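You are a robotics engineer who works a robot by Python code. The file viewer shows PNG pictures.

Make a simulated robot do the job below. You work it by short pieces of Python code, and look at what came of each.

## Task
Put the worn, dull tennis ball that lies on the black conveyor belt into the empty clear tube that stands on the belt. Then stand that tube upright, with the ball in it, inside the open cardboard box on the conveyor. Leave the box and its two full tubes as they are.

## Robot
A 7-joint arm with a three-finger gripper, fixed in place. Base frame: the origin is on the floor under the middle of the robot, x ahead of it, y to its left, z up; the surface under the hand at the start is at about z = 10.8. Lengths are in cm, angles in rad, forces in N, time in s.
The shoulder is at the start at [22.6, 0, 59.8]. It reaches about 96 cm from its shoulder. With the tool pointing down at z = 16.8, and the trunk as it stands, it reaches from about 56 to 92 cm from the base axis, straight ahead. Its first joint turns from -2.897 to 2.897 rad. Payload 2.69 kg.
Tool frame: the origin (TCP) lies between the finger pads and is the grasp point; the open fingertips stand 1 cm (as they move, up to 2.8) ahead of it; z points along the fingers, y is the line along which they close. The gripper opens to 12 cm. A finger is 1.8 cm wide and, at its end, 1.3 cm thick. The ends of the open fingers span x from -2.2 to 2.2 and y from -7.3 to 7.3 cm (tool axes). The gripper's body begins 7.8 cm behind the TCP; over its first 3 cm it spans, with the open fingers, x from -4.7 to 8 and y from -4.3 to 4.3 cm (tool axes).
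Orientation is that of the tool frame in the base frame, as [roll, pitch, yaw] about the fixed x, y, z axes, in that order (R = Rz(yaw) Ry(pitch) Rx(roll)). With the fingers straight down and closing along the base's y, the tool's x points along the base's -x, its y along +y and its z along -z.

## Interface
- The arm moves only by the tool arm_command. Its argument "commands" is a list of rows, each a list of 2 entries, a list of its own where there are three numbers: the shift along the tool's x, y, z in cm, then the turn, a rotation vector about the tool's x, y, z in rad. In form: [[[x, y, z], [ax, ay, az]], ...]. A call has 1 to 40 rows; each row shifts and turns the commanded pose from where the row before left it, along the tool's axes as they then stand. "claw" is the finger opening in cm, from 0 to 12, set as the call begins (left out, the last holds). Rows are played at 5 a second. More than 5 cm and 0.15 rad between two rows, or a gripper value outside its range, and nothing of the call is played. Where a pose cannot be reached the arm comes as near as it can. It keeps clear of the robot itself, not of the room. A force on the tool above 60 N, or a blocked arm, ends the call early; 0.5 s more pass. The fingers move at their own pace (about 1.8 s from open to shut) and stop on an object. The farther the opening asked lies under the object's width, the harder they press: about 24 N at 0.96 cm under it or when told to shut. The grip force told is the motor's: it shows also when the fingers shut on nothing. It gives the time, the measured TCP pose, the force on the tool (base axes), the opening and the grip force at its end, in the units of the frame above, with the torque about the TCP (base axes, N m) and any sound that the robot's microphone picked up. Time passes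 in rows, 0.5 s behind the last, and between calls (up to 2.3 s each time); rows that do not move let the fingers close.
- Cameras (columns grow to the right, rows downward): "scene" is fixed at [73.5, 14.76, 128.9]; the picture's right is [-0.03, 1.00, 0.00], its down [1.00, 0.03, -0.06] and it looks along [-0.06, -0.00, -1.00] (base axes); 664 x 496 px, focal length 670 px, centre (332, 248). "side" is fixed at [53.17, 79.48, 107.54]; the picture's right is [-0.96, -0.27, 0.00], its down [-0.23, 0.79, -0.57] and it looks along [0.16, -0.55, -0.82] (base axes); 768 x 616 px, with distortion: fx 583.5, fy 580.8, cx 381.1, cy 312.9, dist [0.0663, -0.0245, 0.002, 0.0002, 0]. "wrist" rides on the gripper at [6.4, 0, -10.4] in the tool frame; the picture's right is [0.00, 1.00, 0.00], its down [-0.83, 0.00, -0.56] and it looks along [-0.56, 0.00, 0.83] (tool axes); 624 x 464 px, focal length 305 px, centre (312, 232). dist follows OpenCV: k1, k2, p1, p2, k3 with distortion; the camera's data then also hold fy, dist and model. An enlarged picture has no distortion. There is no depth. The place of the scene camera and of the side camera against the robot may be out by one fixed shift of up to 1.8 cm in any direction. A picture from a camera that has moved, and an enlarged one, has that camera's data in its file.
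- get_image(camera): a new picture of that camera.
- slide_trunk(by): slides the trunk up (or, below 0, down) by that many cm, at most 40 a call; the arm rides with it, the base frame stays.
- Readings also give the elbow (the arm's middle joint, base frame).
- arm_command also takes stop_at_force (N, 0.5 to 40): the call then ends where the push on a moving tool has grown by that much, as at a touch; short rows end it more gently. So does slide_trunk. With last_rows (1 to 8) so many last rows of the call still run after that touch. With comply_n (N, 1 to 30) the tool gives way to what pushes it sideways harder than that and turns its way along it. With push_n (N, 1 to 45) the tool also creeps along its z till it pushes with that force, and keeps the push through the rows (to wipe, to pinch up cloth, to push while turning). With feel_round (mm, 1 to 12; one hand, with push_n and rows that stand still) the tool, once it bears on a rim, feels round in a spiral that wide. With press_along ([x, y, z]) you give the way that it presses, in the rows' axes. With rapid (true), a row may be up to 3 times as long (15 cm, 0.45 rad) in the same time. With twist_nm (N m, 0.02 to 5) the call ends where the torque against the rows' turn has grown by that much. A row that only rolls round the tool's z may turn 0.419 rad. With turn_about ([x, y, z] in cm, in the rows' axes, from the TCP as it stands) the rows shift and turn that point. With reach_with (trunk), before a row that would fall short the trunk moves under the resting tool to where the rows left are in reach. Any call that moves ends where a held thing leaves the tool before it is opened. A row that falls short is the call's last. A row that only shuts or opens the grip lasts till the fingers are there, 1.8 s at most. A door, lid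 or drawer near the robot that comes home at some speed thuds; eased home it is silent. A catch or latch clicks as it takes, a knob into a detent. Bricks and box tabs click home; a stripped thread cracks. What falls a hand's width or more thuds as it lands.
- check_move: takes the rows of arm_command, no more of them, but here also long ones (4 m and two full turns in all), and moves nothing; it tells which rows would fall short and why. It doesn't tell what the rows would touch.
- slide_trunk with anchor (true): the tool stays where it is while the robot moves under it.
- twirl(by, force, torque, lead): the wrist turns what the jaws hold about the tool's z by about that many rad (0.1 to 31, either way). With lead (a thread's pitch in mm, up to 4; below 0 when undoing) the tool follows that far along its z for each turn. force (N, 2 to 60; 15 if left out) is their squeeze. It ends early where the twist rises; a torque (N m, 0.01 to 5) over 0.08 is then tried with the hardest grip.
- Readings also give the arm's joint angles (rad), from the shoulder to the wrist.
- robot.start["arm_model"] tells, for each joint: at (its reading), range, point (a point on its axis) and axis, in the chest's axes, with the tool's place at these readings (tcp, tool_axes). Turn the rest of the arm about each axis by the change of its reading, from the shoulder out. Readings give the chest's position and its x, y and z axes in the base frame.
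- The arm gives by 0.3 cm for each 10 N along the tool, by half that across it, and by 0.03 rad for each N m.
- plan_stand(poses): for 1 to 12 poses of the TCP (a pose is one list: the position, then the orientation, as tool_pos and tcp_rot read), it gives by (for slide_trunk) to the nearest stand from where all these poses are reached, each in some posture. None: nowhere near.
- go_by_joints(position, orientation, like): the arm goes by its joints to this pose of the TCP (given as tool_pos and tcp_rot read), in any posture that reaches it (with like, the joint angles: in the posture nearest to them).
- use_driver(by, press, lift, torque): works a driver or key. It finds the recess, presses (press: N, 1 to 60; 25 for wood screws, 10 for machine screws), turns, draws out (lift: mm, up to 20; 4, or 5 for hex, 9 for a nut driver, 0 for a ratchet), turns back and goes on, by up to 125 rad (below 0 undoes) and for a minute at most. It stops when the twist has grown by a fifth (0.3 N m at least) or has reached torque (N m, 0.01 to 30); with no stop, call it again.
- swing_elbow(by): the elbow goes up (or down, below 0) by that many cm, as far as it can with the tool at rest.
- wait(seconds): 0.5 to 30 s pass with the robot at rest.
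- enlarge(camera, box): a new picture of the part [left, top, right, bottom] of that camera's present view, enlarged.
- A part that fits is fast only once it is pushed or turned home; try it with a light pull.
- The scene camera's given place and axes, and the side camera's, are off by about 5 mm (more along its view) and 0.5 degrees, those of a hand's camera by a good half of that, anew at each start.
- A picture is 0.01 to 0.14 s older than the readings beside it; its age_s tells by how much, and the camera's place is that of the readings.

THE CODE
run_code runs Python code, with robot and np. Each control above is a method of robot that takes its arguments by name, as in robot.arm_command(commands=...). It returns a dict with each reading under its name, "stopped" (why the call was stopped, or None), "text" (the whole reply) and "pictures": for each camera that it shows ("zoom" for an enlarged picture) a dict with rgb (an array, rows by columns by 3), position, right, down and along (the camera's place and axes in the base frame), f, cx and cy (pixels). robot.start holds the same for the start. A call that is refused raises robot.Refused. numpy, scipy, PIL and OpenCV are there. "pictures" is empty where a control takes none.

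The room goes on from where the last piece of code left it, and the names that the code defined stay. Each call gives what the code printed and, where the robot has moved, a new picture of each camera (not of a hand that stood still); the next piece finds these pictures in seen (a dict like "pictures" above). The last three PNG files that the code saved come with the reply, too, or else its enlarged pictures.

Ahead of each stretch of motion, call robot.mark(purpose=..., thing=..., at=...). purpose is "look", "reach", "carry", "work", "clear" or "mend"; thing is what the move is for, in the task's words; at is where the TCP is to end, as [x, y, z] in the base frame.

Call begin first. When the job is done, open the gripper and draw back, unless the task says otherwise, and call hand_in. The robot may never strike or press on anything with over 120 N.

Request:
begin()

```text
The code runs in /workdir/runs/start0.
time: 0.0
tool_pos: [56.47, 10.69, 53.26]
tcp_rot: [-3.141, 0.0, 3.141]
force: [-0.7, 0.0, 0.2]
ft_torque: [-0.04, 0.0, -0.02]
gripper_width: 12.0
grasp_force: 0.0
joint angles: [-1.325, 1.539, 1.047, 2.19, -1.868, -2.011, -0.923]
elbow: [34.29, 34.18, 60.19]
trunk travel left (down, up): [-17.5, 43.8]
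chest position: [12.66, 0.03, 59.7]
chest axes: [[1.0, -0.0002, 0.0], [0.0002, 1.0, 0.0], [0.0, 0.0, 1.0]]
at 0 s; pictures: scene, wrist, side
```

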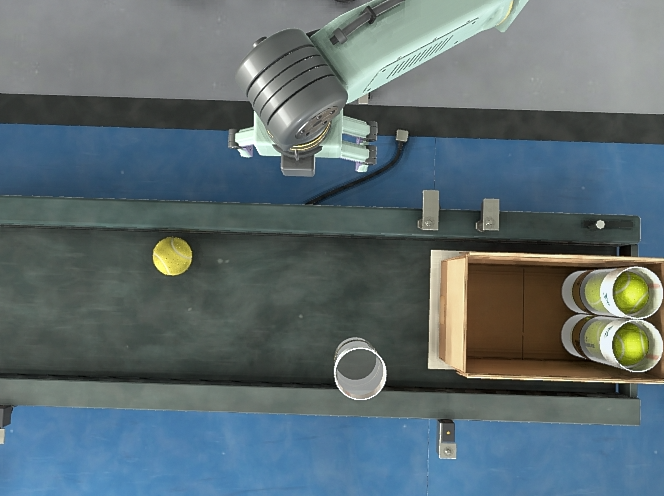

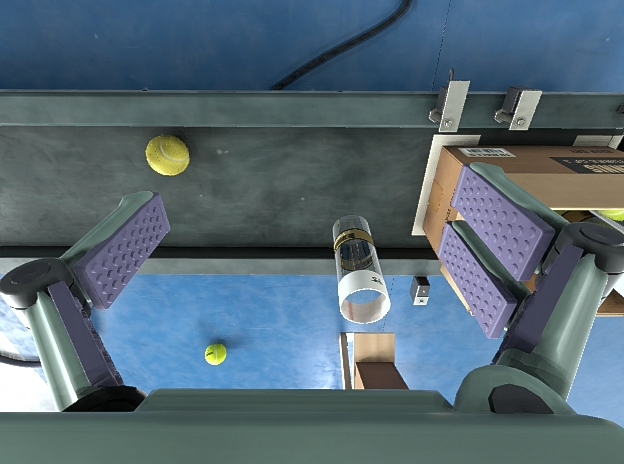

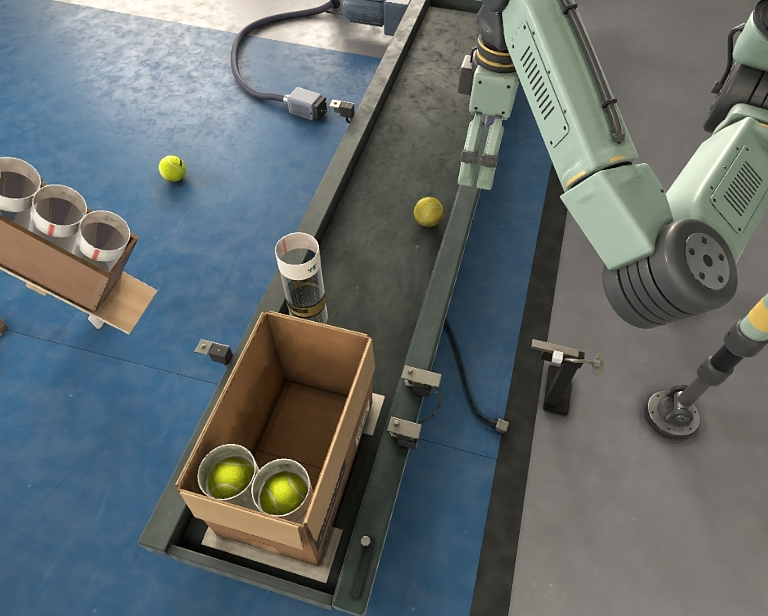

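```python
print(robot.start.keys())
for k,v in robot.start.items():
    if k not in('pictures','text'): print(k,v)
for c,p in robot.start['pictures'].items():
    print(c,{k:v for k,v in p.items() if k!='rgb'})
from PIL import Image
import os
Z={}
def zoom(cam,box,name):
    r=robot.enlarge(camera=cam,box=box)
    p=r['pictures']['zoom']
    Z[name]=p
    Image.fromarray(p['rgb']).save(name+'.png')
    print(name,p['rgb'].shape,{k:v for k,v in p.items() if k!='rgb'})
    return p
zoom('scene',[310,320,410,410],'s_tube')
zoom('scene',[420,220,664,400],'s_box')
zoom('scene',[130,215,220,295],'s_ball')
```

```text
dict_keys(['stopped', 'text', 'time', 'tool_pos', 'tcp_rot', 'force', 'ft_torque', 'gripper_width', 'grasp_force', 'joint angles', 'elbow', 'trunk travel left (down, up)', 'chest position', 'chest axes', 'pictures', 'arm_model'])
stopped None
time 0.0
tool_pos [56.47, 10.69, 53.26]
tcp_rot [-3.141, 0.0, 3.141]
force [-0.7, 0.0, 0.2]
ft_torque [-0.04, 0.0, -0.02]
gripper_width 12.0
grasp_force 0.0
joint angles [-1.325, 1.539, 1.047, 2.19, -1.868, -2.011, -0.923]
elbow [34.29, 34.18, 60.19]
trunk travel left (down, up) [-17.5, 43.8]
chest position [12.66, 0.03, 59.7]
chest axes [[1.0, -0.0002, 0.0], [0.0002, 1.0, 0.0], [0.0, 0.0, 1.0]]
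arm_model {'at': [-1.32505, 1.54008, 1.04702, 2.18969, -1.86785, -2.00992, -0.9231], 'range': [[-2.86234, 2.86234], [-1.15192, 2.16421], [-2.56563, 2.56563], [0.03491, 2.56563], [-2.86234, 2.86234], [-2.00713, 2.00713], [-3.00197, 3.00197]], 'point': [[10.0, 0.0, 10.0], [10.0, 0.0, 0.0], [12.63, 10.47, -0.33], [21.73, 34.21, 0.66], [30.45, 28.28, 6.49], [43.82, 10.61, 16.89], [43.81, 10.61, 9.89]], 'axis': [[0.0, 0.0, -1.0], [0.97, -0.2433, 0.0], [0.2432, 0.9695, -0.0308], [0.4787, -0.1475, -0.8655], [0.5461, -0.7219, 0.4251], [-0.7975, -0.6033, 0.0], [-0.0001, 0.0001, -1.0]], 'slides': [False, False, False, False, False, False, False], 'tcp': [43.81, 10.61, -6.65], 'tool_axes': [[-1.0, 0.0, 0.0001], [0.0, 1.0, 0.0001], [-0.0001, 0.0001, -1.0]]}
scene {'position': array([ 73.5 ,  14.76, 128.9 ]), 'right': array([-0.0327,  0.9995,  0.    ]), 'down': array([ 0.9976,  0.0326, -0.0613]), 'along': array([-0.0613, -0.002 , -0.9981]), 'f': 670.3, 'cx': 332.0, 'cy': 248.0, 'age_s': 0.09}
wrist {'position': array([50.01, 10.63, 63.61]), 'right': array([-3.7e-03,  1.0e+00, -6.0e-04]), 'down': array([0.8317, 0.0034, 0.5552]), 'along': array([ 0.5552,  0.0015, -0.8317]), 'f': 304.6, 'cx': 312.0, 'cy': 232.0, 'age_s': 0.033}
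side {'position': array([ 53.17,  79.48, 107.54]), 'right': array([-0.9616, -0.2743,  0.    ]), 'down': array([-0.2257,  0.7912, -0.5684]), 'along': array([ 0.1559, -0.5466, -0.8227]), 'f': 583.5, 'cx': 381.1, 'cy': 312.9, 'fy': 580.8, 'dist': array([ 0.0663, -0.0245,  0.002 ,  0.0002,  0.    ]), 'model': 'radial', 'age_s': 0.06}
s_tube (496, 664, 3) {'position': array([ 73.5 ,  14.76, 128.9 ]), 'right': array([-0.0327,  0.9995,  0.    ]), 'down': array([ 0.9976,  0.0326, -0.0613]), 'along': array([-0.0613, -0.002 , -0.9981]), 'f': 3694.1, 'cx': 177.7, 'cy': -396.8, 'age_s': 0.09}
s_box (496, 664, 3) {'position': array([ 73.5 ,  14.76, 128.9 ]), 'right': array([-0.0327,  0.9995,  0.    ]), 'down': array([ 0.9976,  0.0326, -0.0613]), 'along': array([-0.0613, -0.002 , -0.9981]), 'f': 1824.1, 'cx': -239.5, 'cy': 79.3, 'age_s': 0.09}
s_ball (496, 664, 3) {'position': array([ 73.5 ,  14.76, 128.9 ]), 'right': array([-0.0327,  0.9995,  0.    ]), 'down': array([ 0.9976,  0.0326, -0.0613]), 'along': array([-0.0613, -0.002 , -0.9981]), 'f': 4155.9, 'cx': 1305.4, 'cy': 204.6, 'age_s': 0.09}
at 0 s; pictures: s_tube.png, s_box.png, s_ball.png
```

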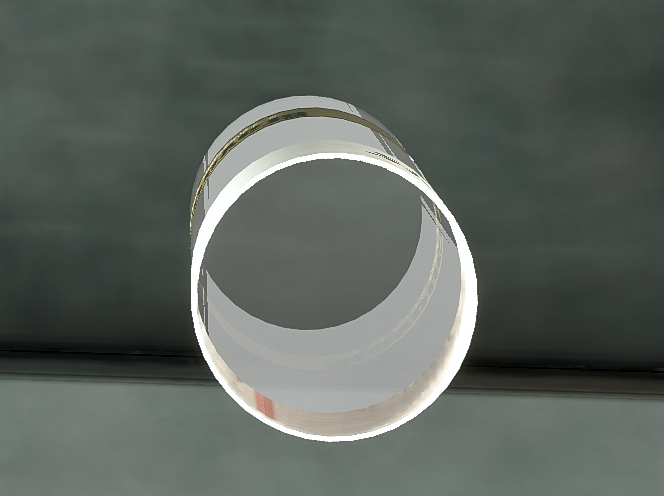

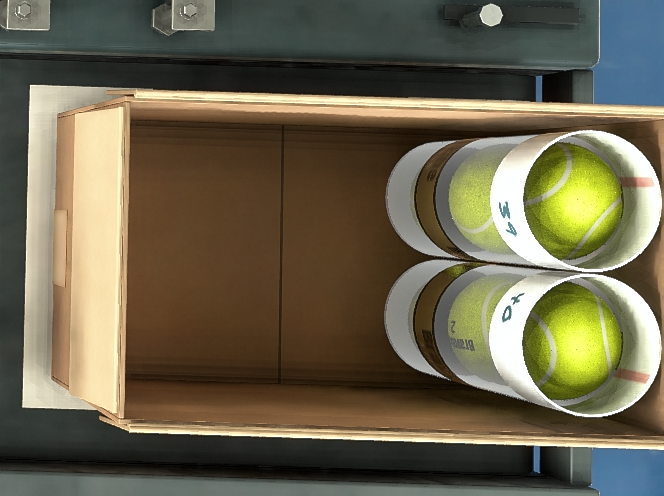

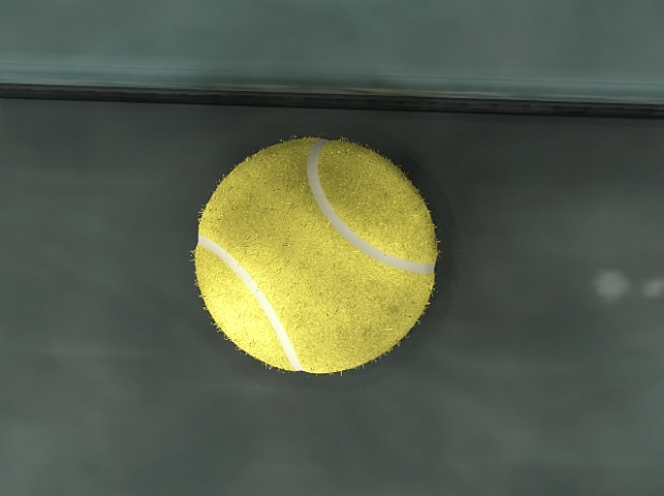

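```python
zoom('side',[250,220,350,340],'d_tube')
zoom('side',[160,290,400,590],'d_box')
zoom('side',[390,180,470,245],'d_ball')
```

```text
d_tube (614, 768, 3) {'position': array([ 53.17,  79.48, 107.54]), 'right': array([-0.9616, -0.2743,  0.    ]), 'down': array([-0.2257,  0.7912, -0.5684]), 'along': array([ 0.1559, -0.5466, -0.8227]), 'f': 2977.6, 'cx': 796.6, 'cy': 475.6, 'age_s': 0.06}
d_box (614, 768, 3) {'position': array([ 53.17,  79.48, 107.54]), 'right': array([-0.9616, -0.2743,  0.    ]), 'down': array([-0.2257,  0.7912, -0.5684]), 'along': array([ 0.1559, -0.5466, -0.8227]), 'f': 1207.6, 'cx': 591.1, 'cy': 47.4, 'age_s': 0.06}
d_ball (614, 768, 3) {'position': array([ 53.17,  79.48, 107.54]), 'right': array([-0.9616, -0.2743,  0.    ]), 'down': array([-0.2257,  0.7912, -0.5684]), 'along': array([ 0.1559, -0.5466, -0.8227]), 'f': 5504.0, 'cx': -76.3, 'cy': 1256.9, 'age_s': 0.06}
at 0 s; pictures: d_tube.png, d_box.png, d_ball.png
```

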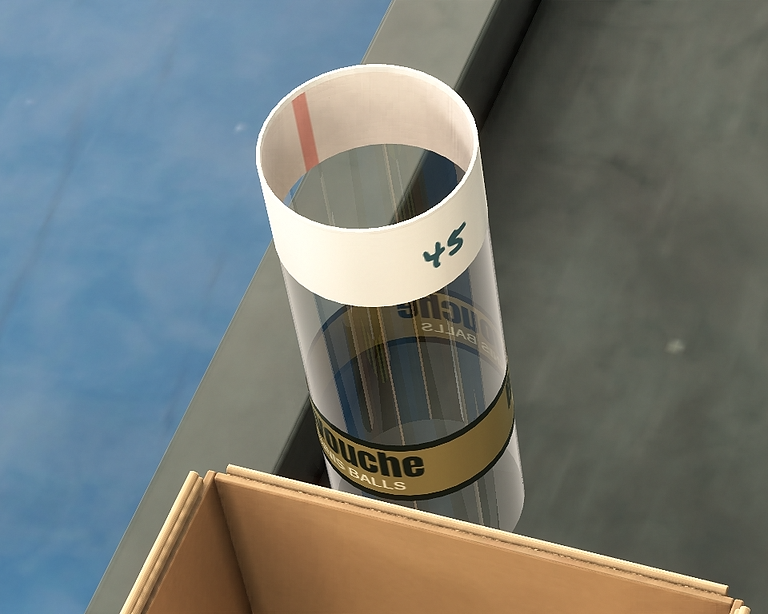

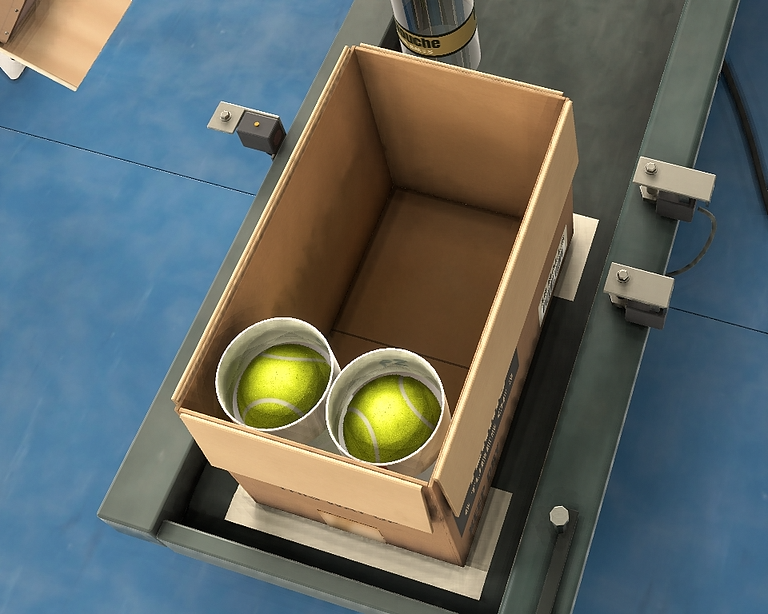

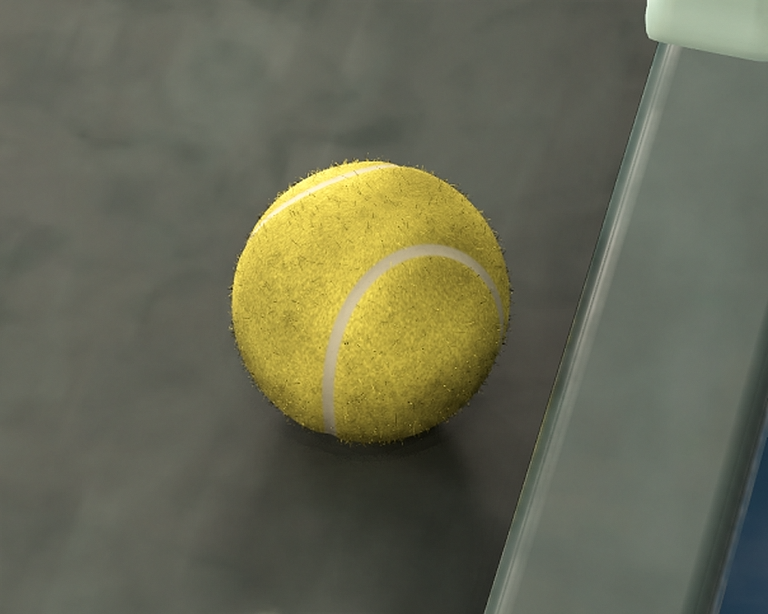

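```python
zoom('wrist',[300,200,420,335],'w_tube')
zoom('wrist',[125,120,215,190],'w_ball')
zoom('wrist',[400,110,624,330],'w_box')
```

```text
w_tube (464, 624, 3) {'position': array([50.01, 10.63, 63.61]), 'right': array([-3.7e-03,  1.0e+00, -6.0e-04]), 'down': array([0.8317, 0.0034, 0.5552]), 'along': array([ 0.5552,  0.0015, -0.8317]), 'f': 1047.0, 'cx': 147.0, 'cy': 110.0, 'age_s': 0.033}
w_ball (464, 624, 3) {'position': array([50.01, 10.63, 63.61]), 'right': array([-3.7e-03,  1.0e+00, -6.0e-04]), 'down': array([0.8317, 0.0034, 0.5552]), 'along': array([ 0.5552,  0.0015, -0.8317]), 'f': 2019.2, 'cx': 1253.3, 'cy': 742.4, 'age_s': 0.033}
w_box (464, 624, 3) {'position': array([50.01, 10.63, 63.61]), 'right': array([-3.7e-03,  1.0e+00, -6.0e-04]), 'down': array([0.8317, 0.0034, 0.5552]), 'along': array([ 0.5552,  0.0015, -0.8317]), 'f': 642.5, 'cx': -34.0, 'cy': 257.3, 'age_s': 0.033}
at 0 s; pictures: w_tube.png, w_ball.png, w_box.png
```

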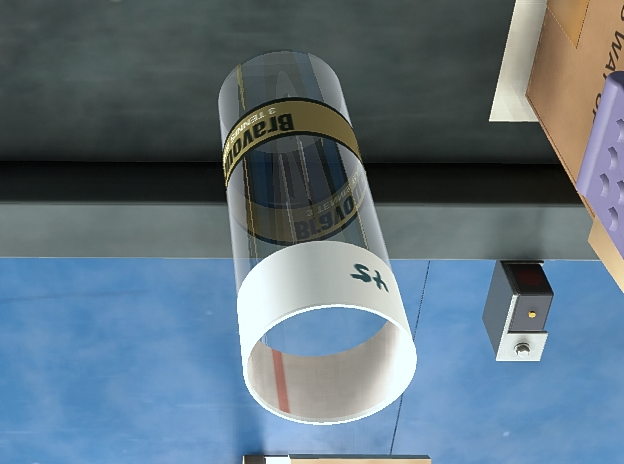

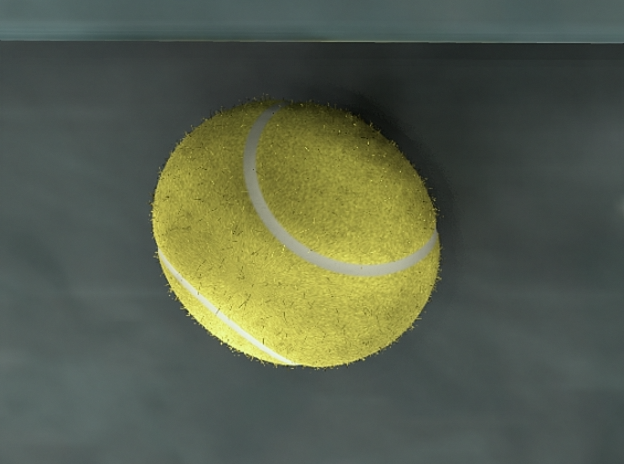

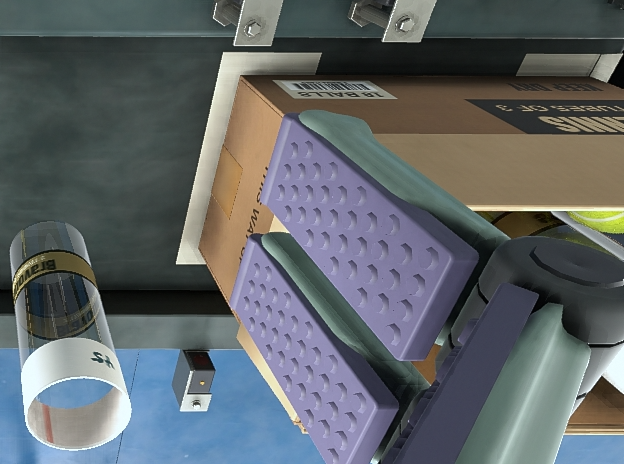

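```python
import cv2
from scipy.optimize import least_squares
def ray(p,u,v):
    d=p['along']+p['right']*(u-p['cx'])/p['f']+p['down']*(v-p['cy'])/p.get('fy',p['f'])
    return np.array(p['position'],float),d/np.linalg.norm(d)
def proj(p,X):
    X=np.atleast_2d(X)-p['position']
    z=X@p['along']
    return np.stack([p['cx']+p['f']*(X@p['right'])/z,p['cy']+p.get('fy',p['f'])*(X@p['down'])/z],-1)
def tri(rays):
    A=np.zeros((3,3));b=np.zeros(3)
    for o,d in rays:
        M=np.eye(3)-np.outer(d,d);A+=M;b+=M@o
    X=np.linalg.solve(A,b)
    return X,[np.round((np.eye(3)-np.outer(d,d))@(X-o),2) for o,d in rays]
def atz(p,u,v,z):
    o,d=ray(p,u,v);return o+d*(z-o[2])/d[2]
def ballfit(p):
    im=cv2.GaussianBlur(p['rgb'],(0,0),1.5).astype(float)
    m=((im[...,0]+im[...,1])/2-im[...,2]>25)|(im.min(-1)>150)&False
    m=cv2.morphologyEx(m.astype(np.uint8),cv2.MORPH_CLOSE,np.ones((21,21)))
    cs,_=cv2.findContours(m,cv2.RETR_EXTERNAL,cv2.CHAIN_APPROX_NONE)
    c=max(cs,key=cv2.contourArea)[:,0,:]+0.5
    D=np.array([ray(p,*q)[1] for q in c])
    def f(x):
        a=x[:3]/np.linalg.norm(x[:3]);return np.append(np.arccos(np.clip(D@a,-1,1))-x[3],np.linalg.norm(x[:3])-1)
    s=least_squares(f,np.append(D.mean(0),0.03),loss='soft_l1',f_scale=0.0005)
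    a=s.x[:3]/np.linalg.norm(s.x[:3])
    return (np.array(p['position']),a),s.x[3]
B={n:ballfit(Z[n]) for n in('s_ball','d_ball','w_ball')}
for n,(r,ang) in B.items():
    print(n,ang,'centre for r=3.3',r[0]+r[1]*3.3/np.sin(ang),'r=3.35',r[0]+r[1]*3.35/np.sin(ang))
for ks in [('s_ball','d_ball'),('s_ball','w_ball'),('d_ball','w_ball'),('s_ball','d_ball','w_ball')]:
    X,e=tri([B[k][0] for k in ks]);print(ks,X,e,[np.linalg.norm(X-B[k][0][0])*np.sin(B[k][1]) for k in ks])
# tube rim outer
rims={'s_tube':[(191,297),(478,297),(334,153),(334,442),(233,196),(435,196),(233,399),(436,398)],
'd_tube':[(256,157),(375,64),(480,145),(365,232),(300,81),(450,86),(300,217),(440,208)],
'w_tube':[(243,368),(416,363),(332,304),(328,424),(275,319),(390,321),(275,412),(385,406)]}
def rimfit(p,pts,z):
    P=np.array([atz(p,u,v,z) for u,v in pts])[:,:2]
    s=least_squares(lambda x:np.linalg.norm(P-x[:2],axis=1)-x[2],[*P.mean(0),3.5])
    return s.x,np.abs(s.fun).max()
for z in(30,31,32,33,34):
    print(z,[(k,np.round(rimfit(Z[k],v,z)[0],2)) for k,v in rims.items()])
print('base scene',[np.round(atz(Z['s_tube'],307,213,z),2) for z in (10,10.8,11.5)])
print('base wrist',[np.round(atz(Z['w_tube'],280,105,z),2) for z in (10,10.8,11.5)])
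```

```text
s_ball 0.027901386664418763 centre for r=3.3 [ 68.7658699  -12.78834292  13.961001  ] r=3.35 [ 68.69414065 -13.20574205  12.21950101]
d_ball 0.0249304728041301 centre for r=3.3 [ 68.40662247 -12.34374404  13.406069  ] r=3.35 [ 68.63748038 -13.73501289  11.97979732]
w_ball 0.05684389385742294 centre for r=3.3 [ 67.87838574 -13.52587951  13.90002057] r=3.35 [ 68.14911885 -13.89187768  13.14683906]
('s_ball', 'd_ball') [ 68.62584936 -13.15213133  12.5455927 ] [array([-0.08, -0.02,  0.01]), array([ 0.08,  0.02, -0.01])] [np.float64(3.3408891830505465), np.float64(3.329859764660367)]
('s_ball', 'w_ball') [ 68.45021304 -13.49797446  12.94130513] [array([-0.27, -0.44,  0.12]), array([ 0.27,  0.44, -0.12])] [np.float64(3.332636937455695), np.float64(3.356082167612986)]
('d_ball', 'w_ball') [ 68.91894575 -15.00455104  10.75188579] [array([ 0.08, -0.03,  0.04]), array([-0.08,  0.03, -0.04])] [np.float64(3.3945250949437487), np.float64(3.5061939607345383)]
('s_ball', 'd_ball', 'w_ball') [ 68.56606454 -13.67420774  12.24662572] [array([-0.12, -0.45,  0.11]), array([-0.04, -0.11,  0.1 ]), array([ 0.17,  0.55, -0.21])] [np.float64(3.352477953072254), np.float64(3.344016093794762), np.float64(3.3960938475746913)]
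30 [('s_tube', array([85.72, 19.31,  3.79])), ('d_tube', array([85.78, 18.76,  3.82])), ('w_tube', array([86.65, 19.12,  3.95]))]
31 [('s_tube', array([85.59, 19.27,  3.75])), ('d_tube', array([85.36, 19.55,  3.77])), ('w_tube', array([85.56, 18.87,  3.84]))]
32 [('s_tube', array([85.47, 19.22,  3.71])), ('d_tube', array([84.94, 20.33,  3.72])), ('w_tube', array([84.47, 18.61,  3.72]))]
33 [('s_tube', array([85.35, 19.18,  3.67])), ('d_tube', array([84.52, 21.11,  3.68])), ('w_tube', array([83.38, 18.36,  3.6 ]))]
34 [('s_tube', array([85.22, 19.13,  3.64])), ('d_tube', array([84.1 , 21.89,  3.63])), ('w_tube', array([82.29, 18.11,  3.48]))]
base scene [array([85.56, 19.28, 10.  ]), array([85.48, 19.25, 10.8 ]), array([85.4 , 19.23, 11.5 ])]
base wrist [array([85.39, 18.89, 10.  ]), array([84.87, 18.76, 10.8 ]), array([84.4 , 18.66, 11.5 ])]
at 0 s; pictures: none, as the robot has not moved
```

```python
from scipy.spatial.transform import Rotation as Rot
for nm,a,b in [('top +x,-y',(125,418),(354,49)),('top -x,-y',(130,101),(564,98))]:
    print(nm,tri([ray(Z['s_box'],*a),ray(Z['d_box'],*b)]))
print('floor seam +x',tri([ray(Z['s_box'],279,383),ray(Z['d_box'],333,329)]))
print('full A rim',tri([ray(Z['s_box'],592,201),ray(Z['d_box'],386,406)]))
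print('full B rim',tri([ray(Z['s_box'],591,346),ray(Z['d_box'],276,373)]))
for z in (30.5,31.5):
    print(z,[np.round(atz(Z['d_box'],*q,z),1) for q in [(354,49),(564,98),(182,405),(430,483)]])
print('tape',tri([ray(Z['s_box'],29,85),ray(Z['d_box'],599,220),ray(Z['w_box'],222,53)]),tri([ray(Z['s_box'],29,85),ray(Z['d_box'],599,220)]), atz(Z['w_box'],222,53,10))
state=dict(robot.start)
def Rof(s): return Rot.from_euler('xyz',s['tcp_rot'])
RD=Rot.from_matrix(np.array([[-1,0,0],[0,1,0],[0,0,-1.]]))
def rows_from(p0,R0,poses):
    rows=[];p=np.array(p0,float);R=R0
    for q,Rq in poses:
        rows.append([R.inv().apply(np.array(q)-p).tolist(),(R.inv()*Rq).as_rotvec().tolist()])
        p=np.array(q,float);R=Rq
    return rows
wps=[(68.1,-13.8,27),(68.1,-13.8,14.8),(68.1,-13.8,25),(80,8,40),(85.2,18.8,38),(85.2,18.8,34),(85.2,18.8,28),(85.2,18.8,53),(78,43,53),(78,43,28.5),(78,43,45)]
r=robot.check_move(commands=rows_from(state['tool_pos'],Rof(state),[(w,RD) for w in wps]))
print(r['text'])
```

```text
top +x,-y (array([84.78282705, 34.33561832, 31.93851376]), [array([0.01, 0.  , 0.  ]), array([-0.01, -0.  , -0.  ])])
top -x,-y (array([68.10732579, 34.24342188, 32.07547317]), [array([0.04, 0.01, 0.  ]), array([-0.04, -0.01, -0.  ])])
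floor seam +x (array([84.68577546, 48.57964716, 10.22212729]), [array([-0.05, -0.02, -0.01]), array([0.05, 0.02, 0.01])])
full A rim (array([72.55408582, 59.11673678, 31.36154086]), [array([-0.01, -0.  , -0.  ]), array([0.01, 0.  , 0.  ])])
full B rim (array([80.20694784, 59.07226909, 31.38615341]), [array([-0.04, -0.02, -0.01]), array([0.04, 0.02, 0.01])])
30.5 [array([85.4, 33.5, 30.5]), array([68.5, 33.3, 30.5]), array([85.4, 62.4, 30.5]), array([68.4, 62.6, 30.5])]
31.5 [array([85. , 34.1, 31.5]), array([68.3, 33.9, 31.5]), array([85. , 62.6, 31.5]), array([68.2, 62.9, 31.5])]
tape (array([65.84559897, 32.16238118,  9.11124121]), [array([-0.1 , -0.02,  0.  ]), array([-0.1 ,  0.06, -0.04]), array([ 0.19, -0.04,  0.04])]) (array([65.93920911, 32.15947652,  9.26915289]), [array([-0.01, -0.  ,  0.  ]), array([ 0.01,  0.  , -0.  ])]) [65.38708081 31.8332194  10.        ]
every row is in reach
at 0 s; pictures: scene, wrist, side
```

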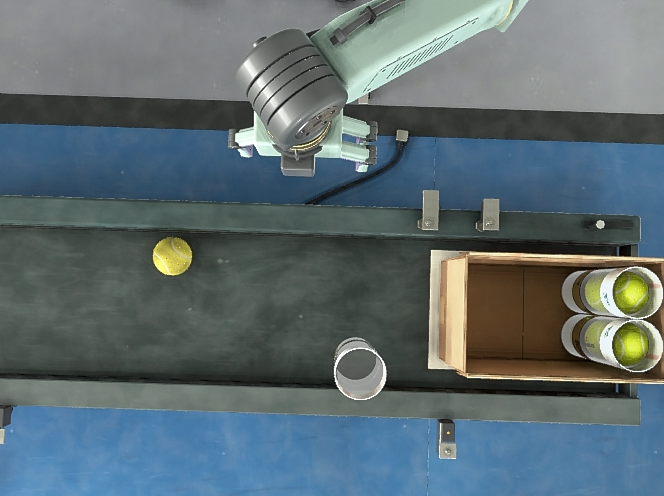

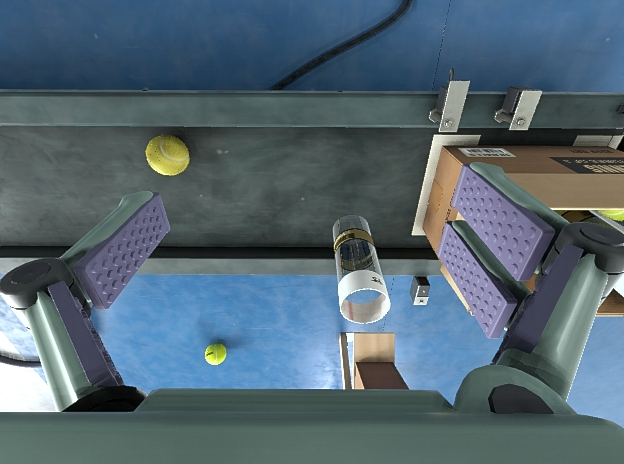

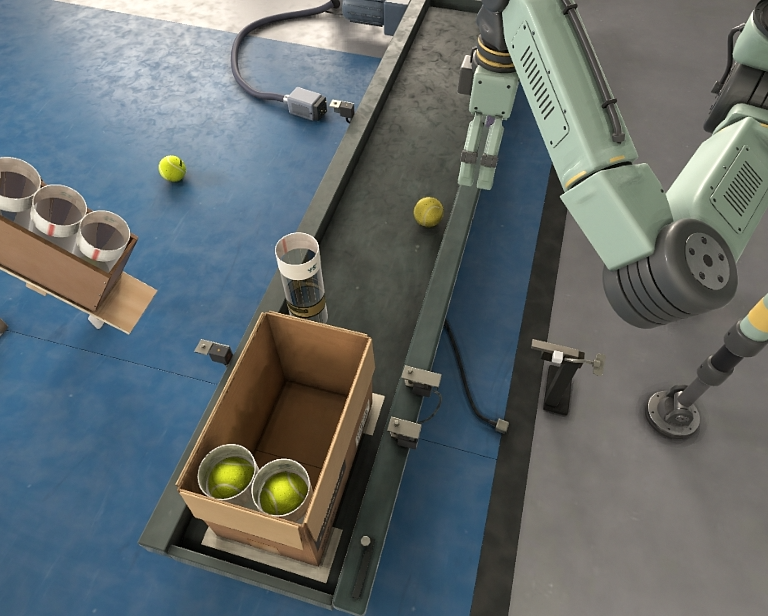

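```python
from scipy.interpolate import CubicSpline
def bez(P,n=400):
    P=np.array(P,float);t=np.linspace(0,1,n)[:,None]
    from math import comb
    k=len(P)-1
    return sum(comb(k,i)*(1-t)**(k-i)*t**i*P[i] for i in range(k+1))
def timed(C,vmax=3.5,acc=1.0,vend=None):
    s=np.r_[0,np.cumsum(np.linalg.norm(np.diff(C,axis=0),axis=1))];L=s[-1]
    n=2
    while True:
        i=np.arange(n)
        v=np.minimum(vmax,np.minimum(acc*(i+0.7),acc*(n-1-i+0.5)))
        if v.sum()>=L: break
        n+=1
    v*=L/v.sum();q=np.cumsum(v)
    return np.stack([np.interp(q,s,C[:,k]) for k in range(3)],1),q/L
def show(r):
    print({k:r[k] for k in('stopped','time','tool_pos','tcp_rot','force','ft_torque','gripper_width','grasp_force','joint angles','elbow','chest position') if k in r})
    print([l for l in r['text'].split('\n') if 'sound' in l.lower() or 'short' in l.lower() or 'stop' in l.lower() or 'heard' in l.lower()])
def plan(ctrl,R1=RD,vmax=3.5,acc=1.0,curve=None):
    p0=np.array(state['tool_pos']);R0=Rof(state)
    C=bez([p0]+list(ctrl)) if curve is None else curve
    P,u=timed(C,vmax,acc)
    rv=(R0.inv()*R1).as_rotvec()
    return rows_from(p0,R0,[(p,R0*Rot.from_rotvec(rv*a)) for p,a in zip(P,u)])
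def run(rows,**kw):
    global state
    r=robot.arm_command(commands=rows,**kw);state=r;show(r);return r
tgt=[68.1,-13.8,24.0]
rows=plan([(64,-6,47),(68.1,-13.8,36),tgt])
print(len(rows),robot.check_move(commands=rows)['text'])
robot.mark(purpose='reach',thing='worn, dull tennis ball',at=tgt)
r=run(rows,claw=10.0)
print(r['text'])
```

```text
16 every row is in reach
{'stopped': None, 'time': 3.7, 'tool_pos': [68.05, -13.76, 23.83], 'tcp_rot': [-3.141, 0.0, 3.141], 'force': [0.5, -0.6, -0.9], 'ft_torque': [-0.02, -0.03, 0.01], 'gripper_width': 9.98, 'grasp_force': 0.1, 'joint angles': [-0.63, 1.468, 1.82, 1.843, -1.401, -1.36, -1.243], 'elbow': [53.48, 18.54, 55.74], 'chest position': [12.68, -0.05, 60.07]}
[]
time: 3.7
tool_pos: [68.05, -13.76, 23.83]
tcp_rot: [-3.141, 0.0, 3.141]
force: [0.5, -0.6, -0.9]
ft_torque: [-0.02, -0.03, 0.01]
gripper_width: 9.98
grasp_force: 0.1
joint angles: [-0.63, 1.468, 1.82, 1.843, -1.401, -1.36, -1.243]
elbow: [53.48, 18.54, 55.74]
joints allow a turn about the tool's z of: [4.189, -1.745]
trunk travel left (down, up): [-17.5, 43.8]
chest position: [12.68, -0.05, 60.07]
chest axes: [[1.0, 0.0, -0.0001], [0.0, 1.0, 0.0], [0.0001, 0.0, 1.0]]
at 4 s; pictures: scene, wrist, side
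```

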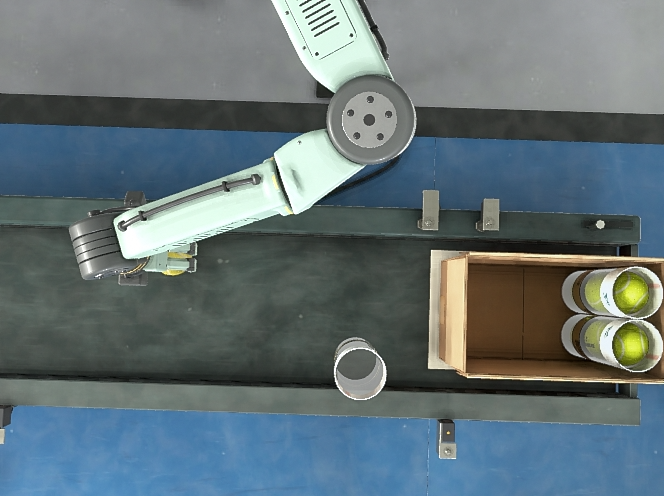

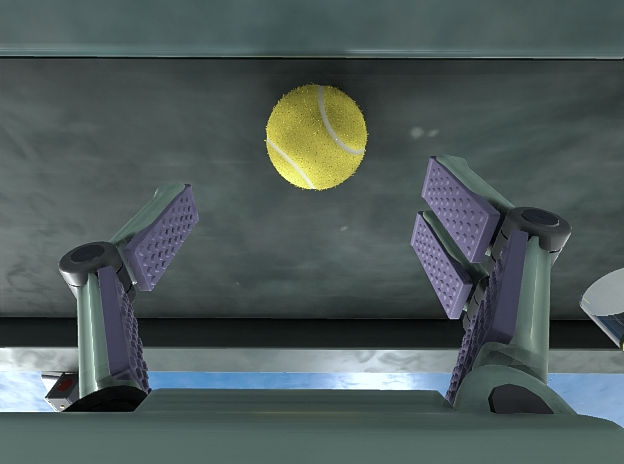

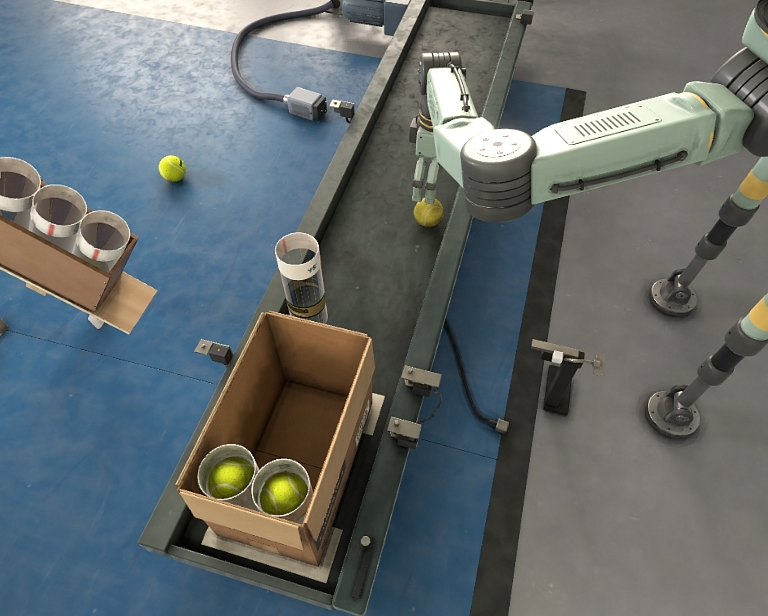

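```python
p=zoom('wrist',[245,75,390,200],'w_ball2')
b2=ballfit(p);print(b2, b2[0][0]+b2[0][1]*3.34/np.sin(b2[1]))
X,e=tri([b2[0],B['w_ball'][0]]);print(X,e,np.linalg.norm(X-b2[0][0])*np.sin(b2[1]),np.linalg.norm(X-B['w_ball'][0][0])*np.sin(B['w_ball'][1]))
pl=zoom('wrist',[100,165,240,305],'w_fl')
pr=zoom('wrist',[380,140,540,330],'w_fr')
```

```text
w_ball2 (464, 624, 3) {'position': array([ 61.49, -13.73,  34.21]), 'right': array([-0.0029,  1.    ,  0.001 ]), 'down': array([0.8311, 0.0018, 0.5561]), 'along': array([ 0.5561,  0.0025, -0.8311]), 'f': 1130.8, 'cx': 291.6, 'cy': 582.8, 'age_s': 0.046}
((array([ 61.49, -13.73,  34.21]), array([ 0.29152041,  0.0149976 , -0.95644703])), np.float64(0.15799982597914242)) [ 67.67824188 -13.41163883  13.90704566]
[ 67.6988704  -13.40575228  14.14032632] [array([0.08, 0.01, 0.03]), array([-0.08, -0.01, -0.03])] 3.3058827149234897 3.282344102982398
w_fl (464, 624, 3) {'position': array([ 61.49, -13.73,  34.21]), 'right': array([-0.0029,  1.    ,  0.001 ]), 'down': array([0.8311, 0.0018, 0.5561]), 'along': array([ 0.5561,  0.0025, -0.8311]), 'f': 1009.6, 'cx': 782.6, 'cy': 222.1, 'age_s': 0.046}
w_fr (464, 624, 3) {'position': array([ 61.49, -13.73,  34.21]), 'right': array([-0.0029,  1.    ,  0.001 ]), 'down': array([0.8311, 0.0018, 0.5561]), 'along': array([ 0.5561,  0.0025, -0.8311]), 'f': 743.9, 'cx': -49.4, 'cy': 224.7, 'age_s': 0.046}
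at 4 s; pictures: w_ball2.png, w_fl.png, w_fr.png
```

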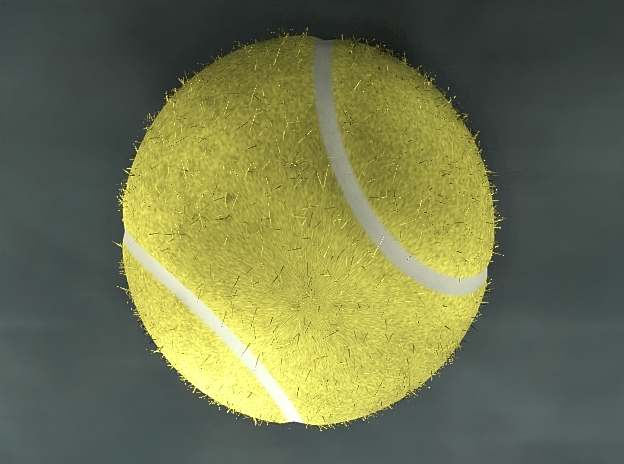

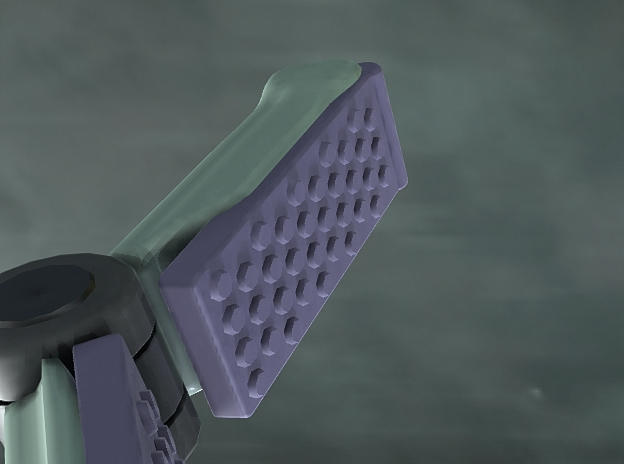

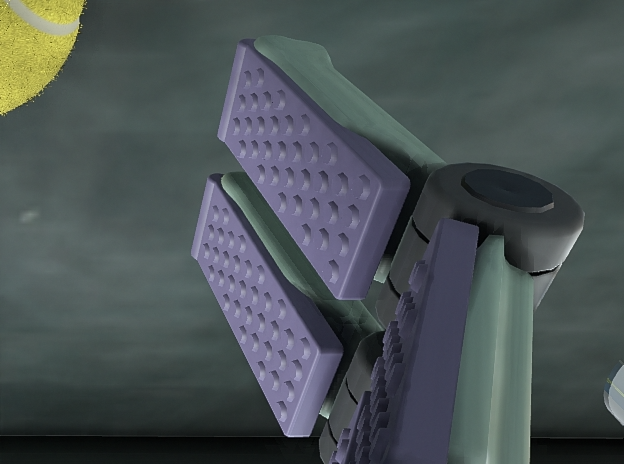

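```python
def tooly(p,u,v,y,s=None):
    s=s or state
    o,d=ray(p,u,v);R=Rof(s);o=R.inv().apply(o-np.array(s['tool_pos']));d=R.inv().apply(d)
    return np.round(o+d*(y-o[1])/d[1],2)
for q in[(381,66),(408,184),(194,288),(249,417)]: print('L',tooly(pl,*q,-5))
for q in[(238,42),(217,137),(208,178),(191,256),(385,180),(335,298)]: print('R',tooly(pr,*q,5))
w0=robot.start['pictures']['wrist']
for q in[(160,193),(170,229)]: print('L12',tooly(w0,*q,-6,robot.start))
for q in[(285,115),(260,202),(249,236),(231,303)]: print('R12',tooly(Z['w_box'],*q,6,robot.start))
```

```text
L [ 1.1  -5.    1.29]
L [-0.62 -5.    1.26]
L [ 1.26 -5.   -3.49]
L [-0.31 -5.   -3.45]
R [2.07 5.   1.99]
R [0.26 5.   1.97]
R [-0.61  5.    1.96]
R [-2.44  5.    1.93]
R [ 2.28  5.   -3.06]
R [ 0.47  5.   -2.96]
L12 [ 1.08 -6.    0.42]
L12 [-0.56 -6.    0.35]
R12 [1.96 6.   1.29]
R12 [0.1  6.   1.27]
R12 [-0.75  6.    1.31]
R12 [-2.5   6.    1.24]
at 4 s; pictures: none, as the robot has not moved
```

```python
tgt=[67.7,-13.3,15.3]
robot.mark(purpose='reach',thing='worn, dull tennis ball',at=tgt)
rows=plan([(67.7,-13.3,20),tgt],vmax=2.2,acc=0.8)
r=run(rows,claw=9.0)
zero=[[0,0,0],[0,0,0]]
if r['stopped'] is None and np.linalg.norm(np.array(r['tool_pos'])-tgt)<0.4:
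    r=run([zero]*2,claw=5.9)
```

```text
{'stopped': None, 'time': 5.5, 'tool_pos': [67.67, -13.28, 15.3], 'tcp_rot': [-3.141, -0.002, 3.141], 'force': [0.3, -0.1, -0.6], 'ft_torque': [-0.01, 0.0, 0.0], 'gripper_width': 9.0, 'grasp_force': 0.1, 'joint angles': [-0.613, 1.37, 1.946, 1.758, -1.292, -1.25, -1.229], 'elbow': [53.55, 17.52, 51.36], 'chest position': [12.63, -0.01, 59.68]}
[]
{'stopped': None, 'time': 6.7, 'tool_pos': [67.68, -13.28, 15.3], 'tcp_rot': [-3.141, 0.0, 3.141], 'force': [-1.1, -0.8, 0.5], 'ft_torque': [0.0, -0.02, -0.01], 'gripper_width': 6.51, 'grasp_force': 11.9, 'joint angles': [-0.613, 1.37, 1.946, 1.758, -1.292, -1.25, -1.229], 'elbow': [53.19, 17.41, 51.31], 'chest position': [12.63, -0.01, 59.68]}
[]
at 7 s; pictures: scene, wrist, side
```

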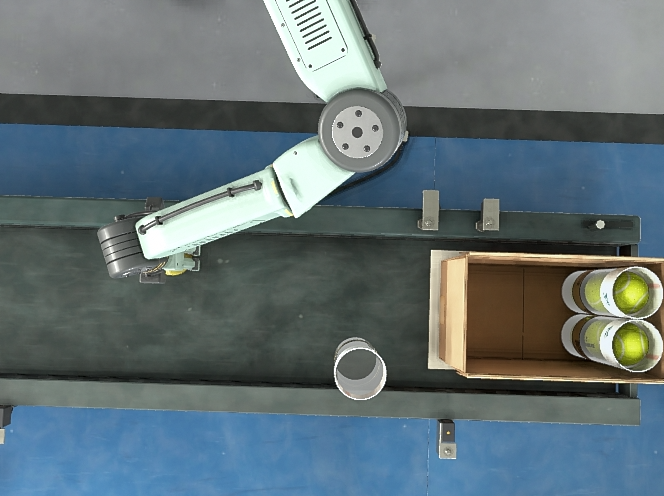

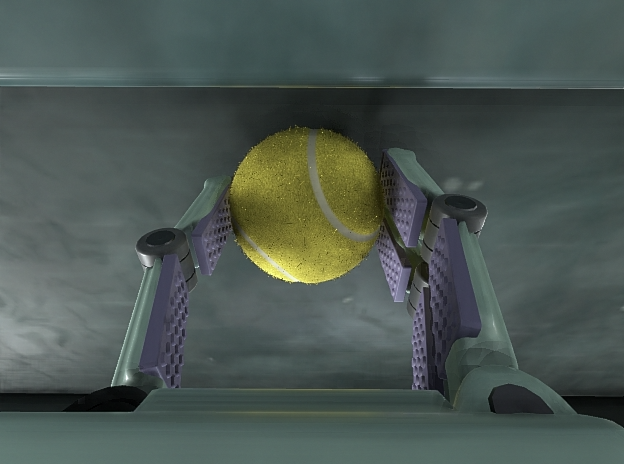

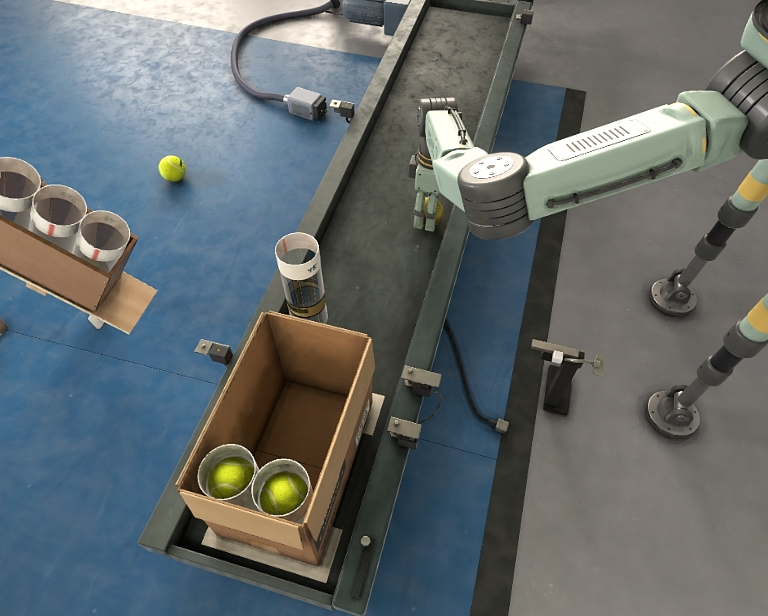

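```python
tgt=[84.6,18.9,41.0]
ctrl=[(67.7,-13.3,36),(76,2,46),(84.6,18.9,46),tgt]
C=bez([state['tool_pos']]+ctrl)
d=np.linalg.norm(C[:,:2]-[84.6,18.9],axis=1)
print('lowest TCP near tube',C[d<14,2].min(),'top',C[:,2].max())
rows=plan(ctrl,vmax=3.6,acc=0.9)
t=robot.check_move(commands=rows)['text'];print(len(rows),t)
if 'every row' in t and C[d<14,2].min()>39:
    robot.mark(purpose='carry',thing='worn, dull tennis ball',at=tgt)
    r=run(rows)
```

```text
lowest TCP near tube 41.0 top 43.842474483266756
19 every row is in reach
{'stopped': None, 'time': 10.8, 'tool_pos': [84.69, 18.77, 41.1], 'tcp_rot': [3.14, -0.002, 3.141], 'force': [-0.3, 0.4, -1.0], 'ft_torque': [0.01, 0.02, -0.03], 'gripper_width': 6.51, 'grasp_force': 11.4, 'joint angles': [-0.845, 1.663, 1.574, 1.101, -1.653, -1.611, -0.257], 'elbow': [48.92, 24.52, 62.99], 'chest position': [12.54, 0.03, 59.73]}
[]
at 11 s; pictures: scene, wrist, side
```

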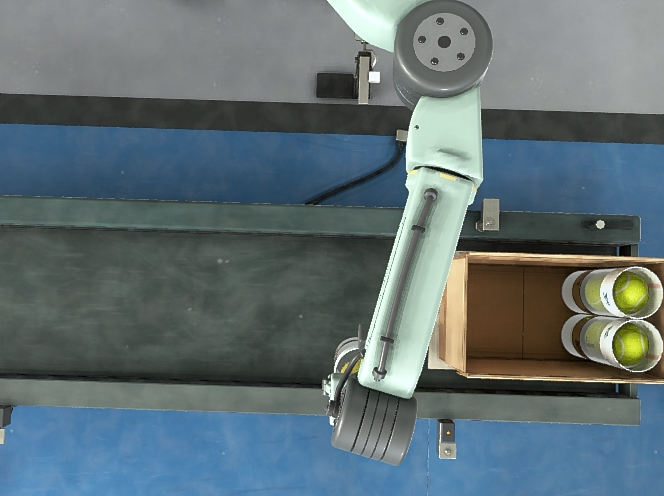

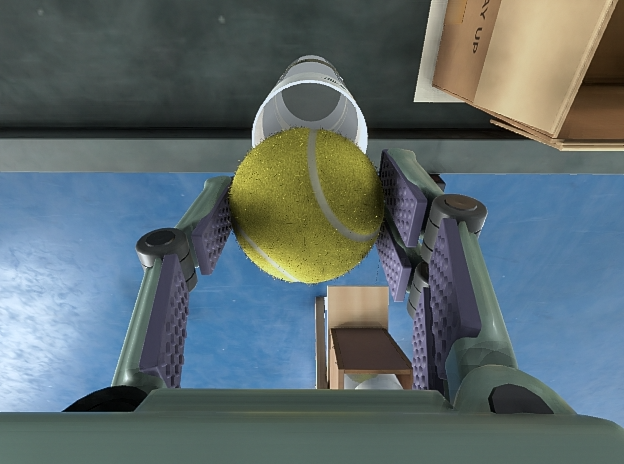

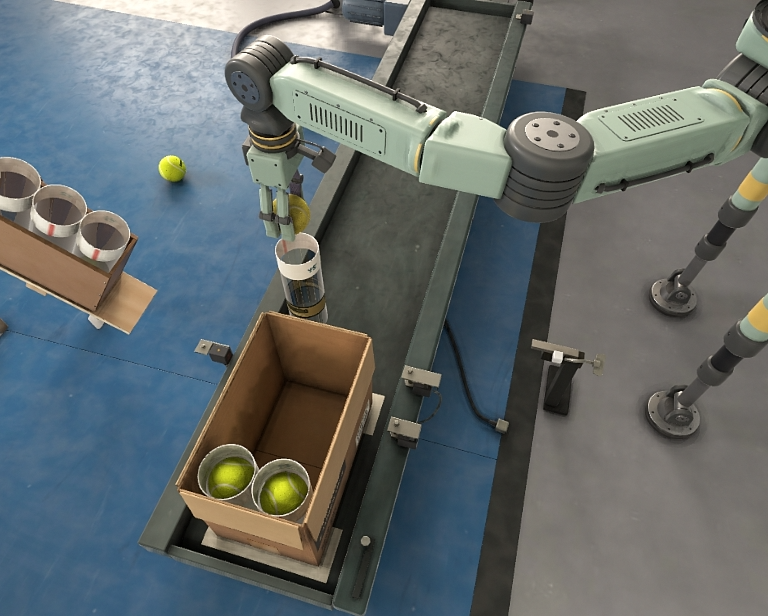

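```python
p1=zoom('wrist',[240,45,380,160],'w_rim')
p2=zoom('wrist',[215,115,400,295],'w_held')
p3=zoom('side',[245,175,345,285],'d_held')
```

```text
w_rim (464, 624, 3) {'position': array([78.25, 18.7 , 51.51]), 'right': array([-0.0034,  1.    ,  0.0021]), 'down': array([0.8322, 0.0017, 0.5545]), 'along': array([ 0.5545,  0.0037, -0.8322]), 'f': 1229.1, 'cx': 320.1, 'cy': 754.5, 'age_s': 0.046}
w_held (464, 624, 3) {'position': array([78.25, 18.7 , 51.51]), 'right': array([-0.0034,  1.    ,  0.0021]), 'down': array([0.8322, 0.0017, 0.5545]), 'along': array([ 0.5545,  0.0037, -0.8322]), 'f': 785.2, 'cx': 323.6, 'cy': 301.6, 'age_s': 0.046}
d_held (614, 768, 3) {'position': array([ 53.17,  79.48, 107.54]), 'right': array([-0.9616, -0.2743,  0.    ]), 'down': array([-0.2257,  0.7912, -0.5684]), 'along': array([ 0.1559, -0.5466, -0.8227]), 'f': 3253.1, 'cx': 862.3, 'cy': 770.4, 'age_s': 0.106}
at 11 s; pictures: w_rim.png, w_held.png, d_held.png
```

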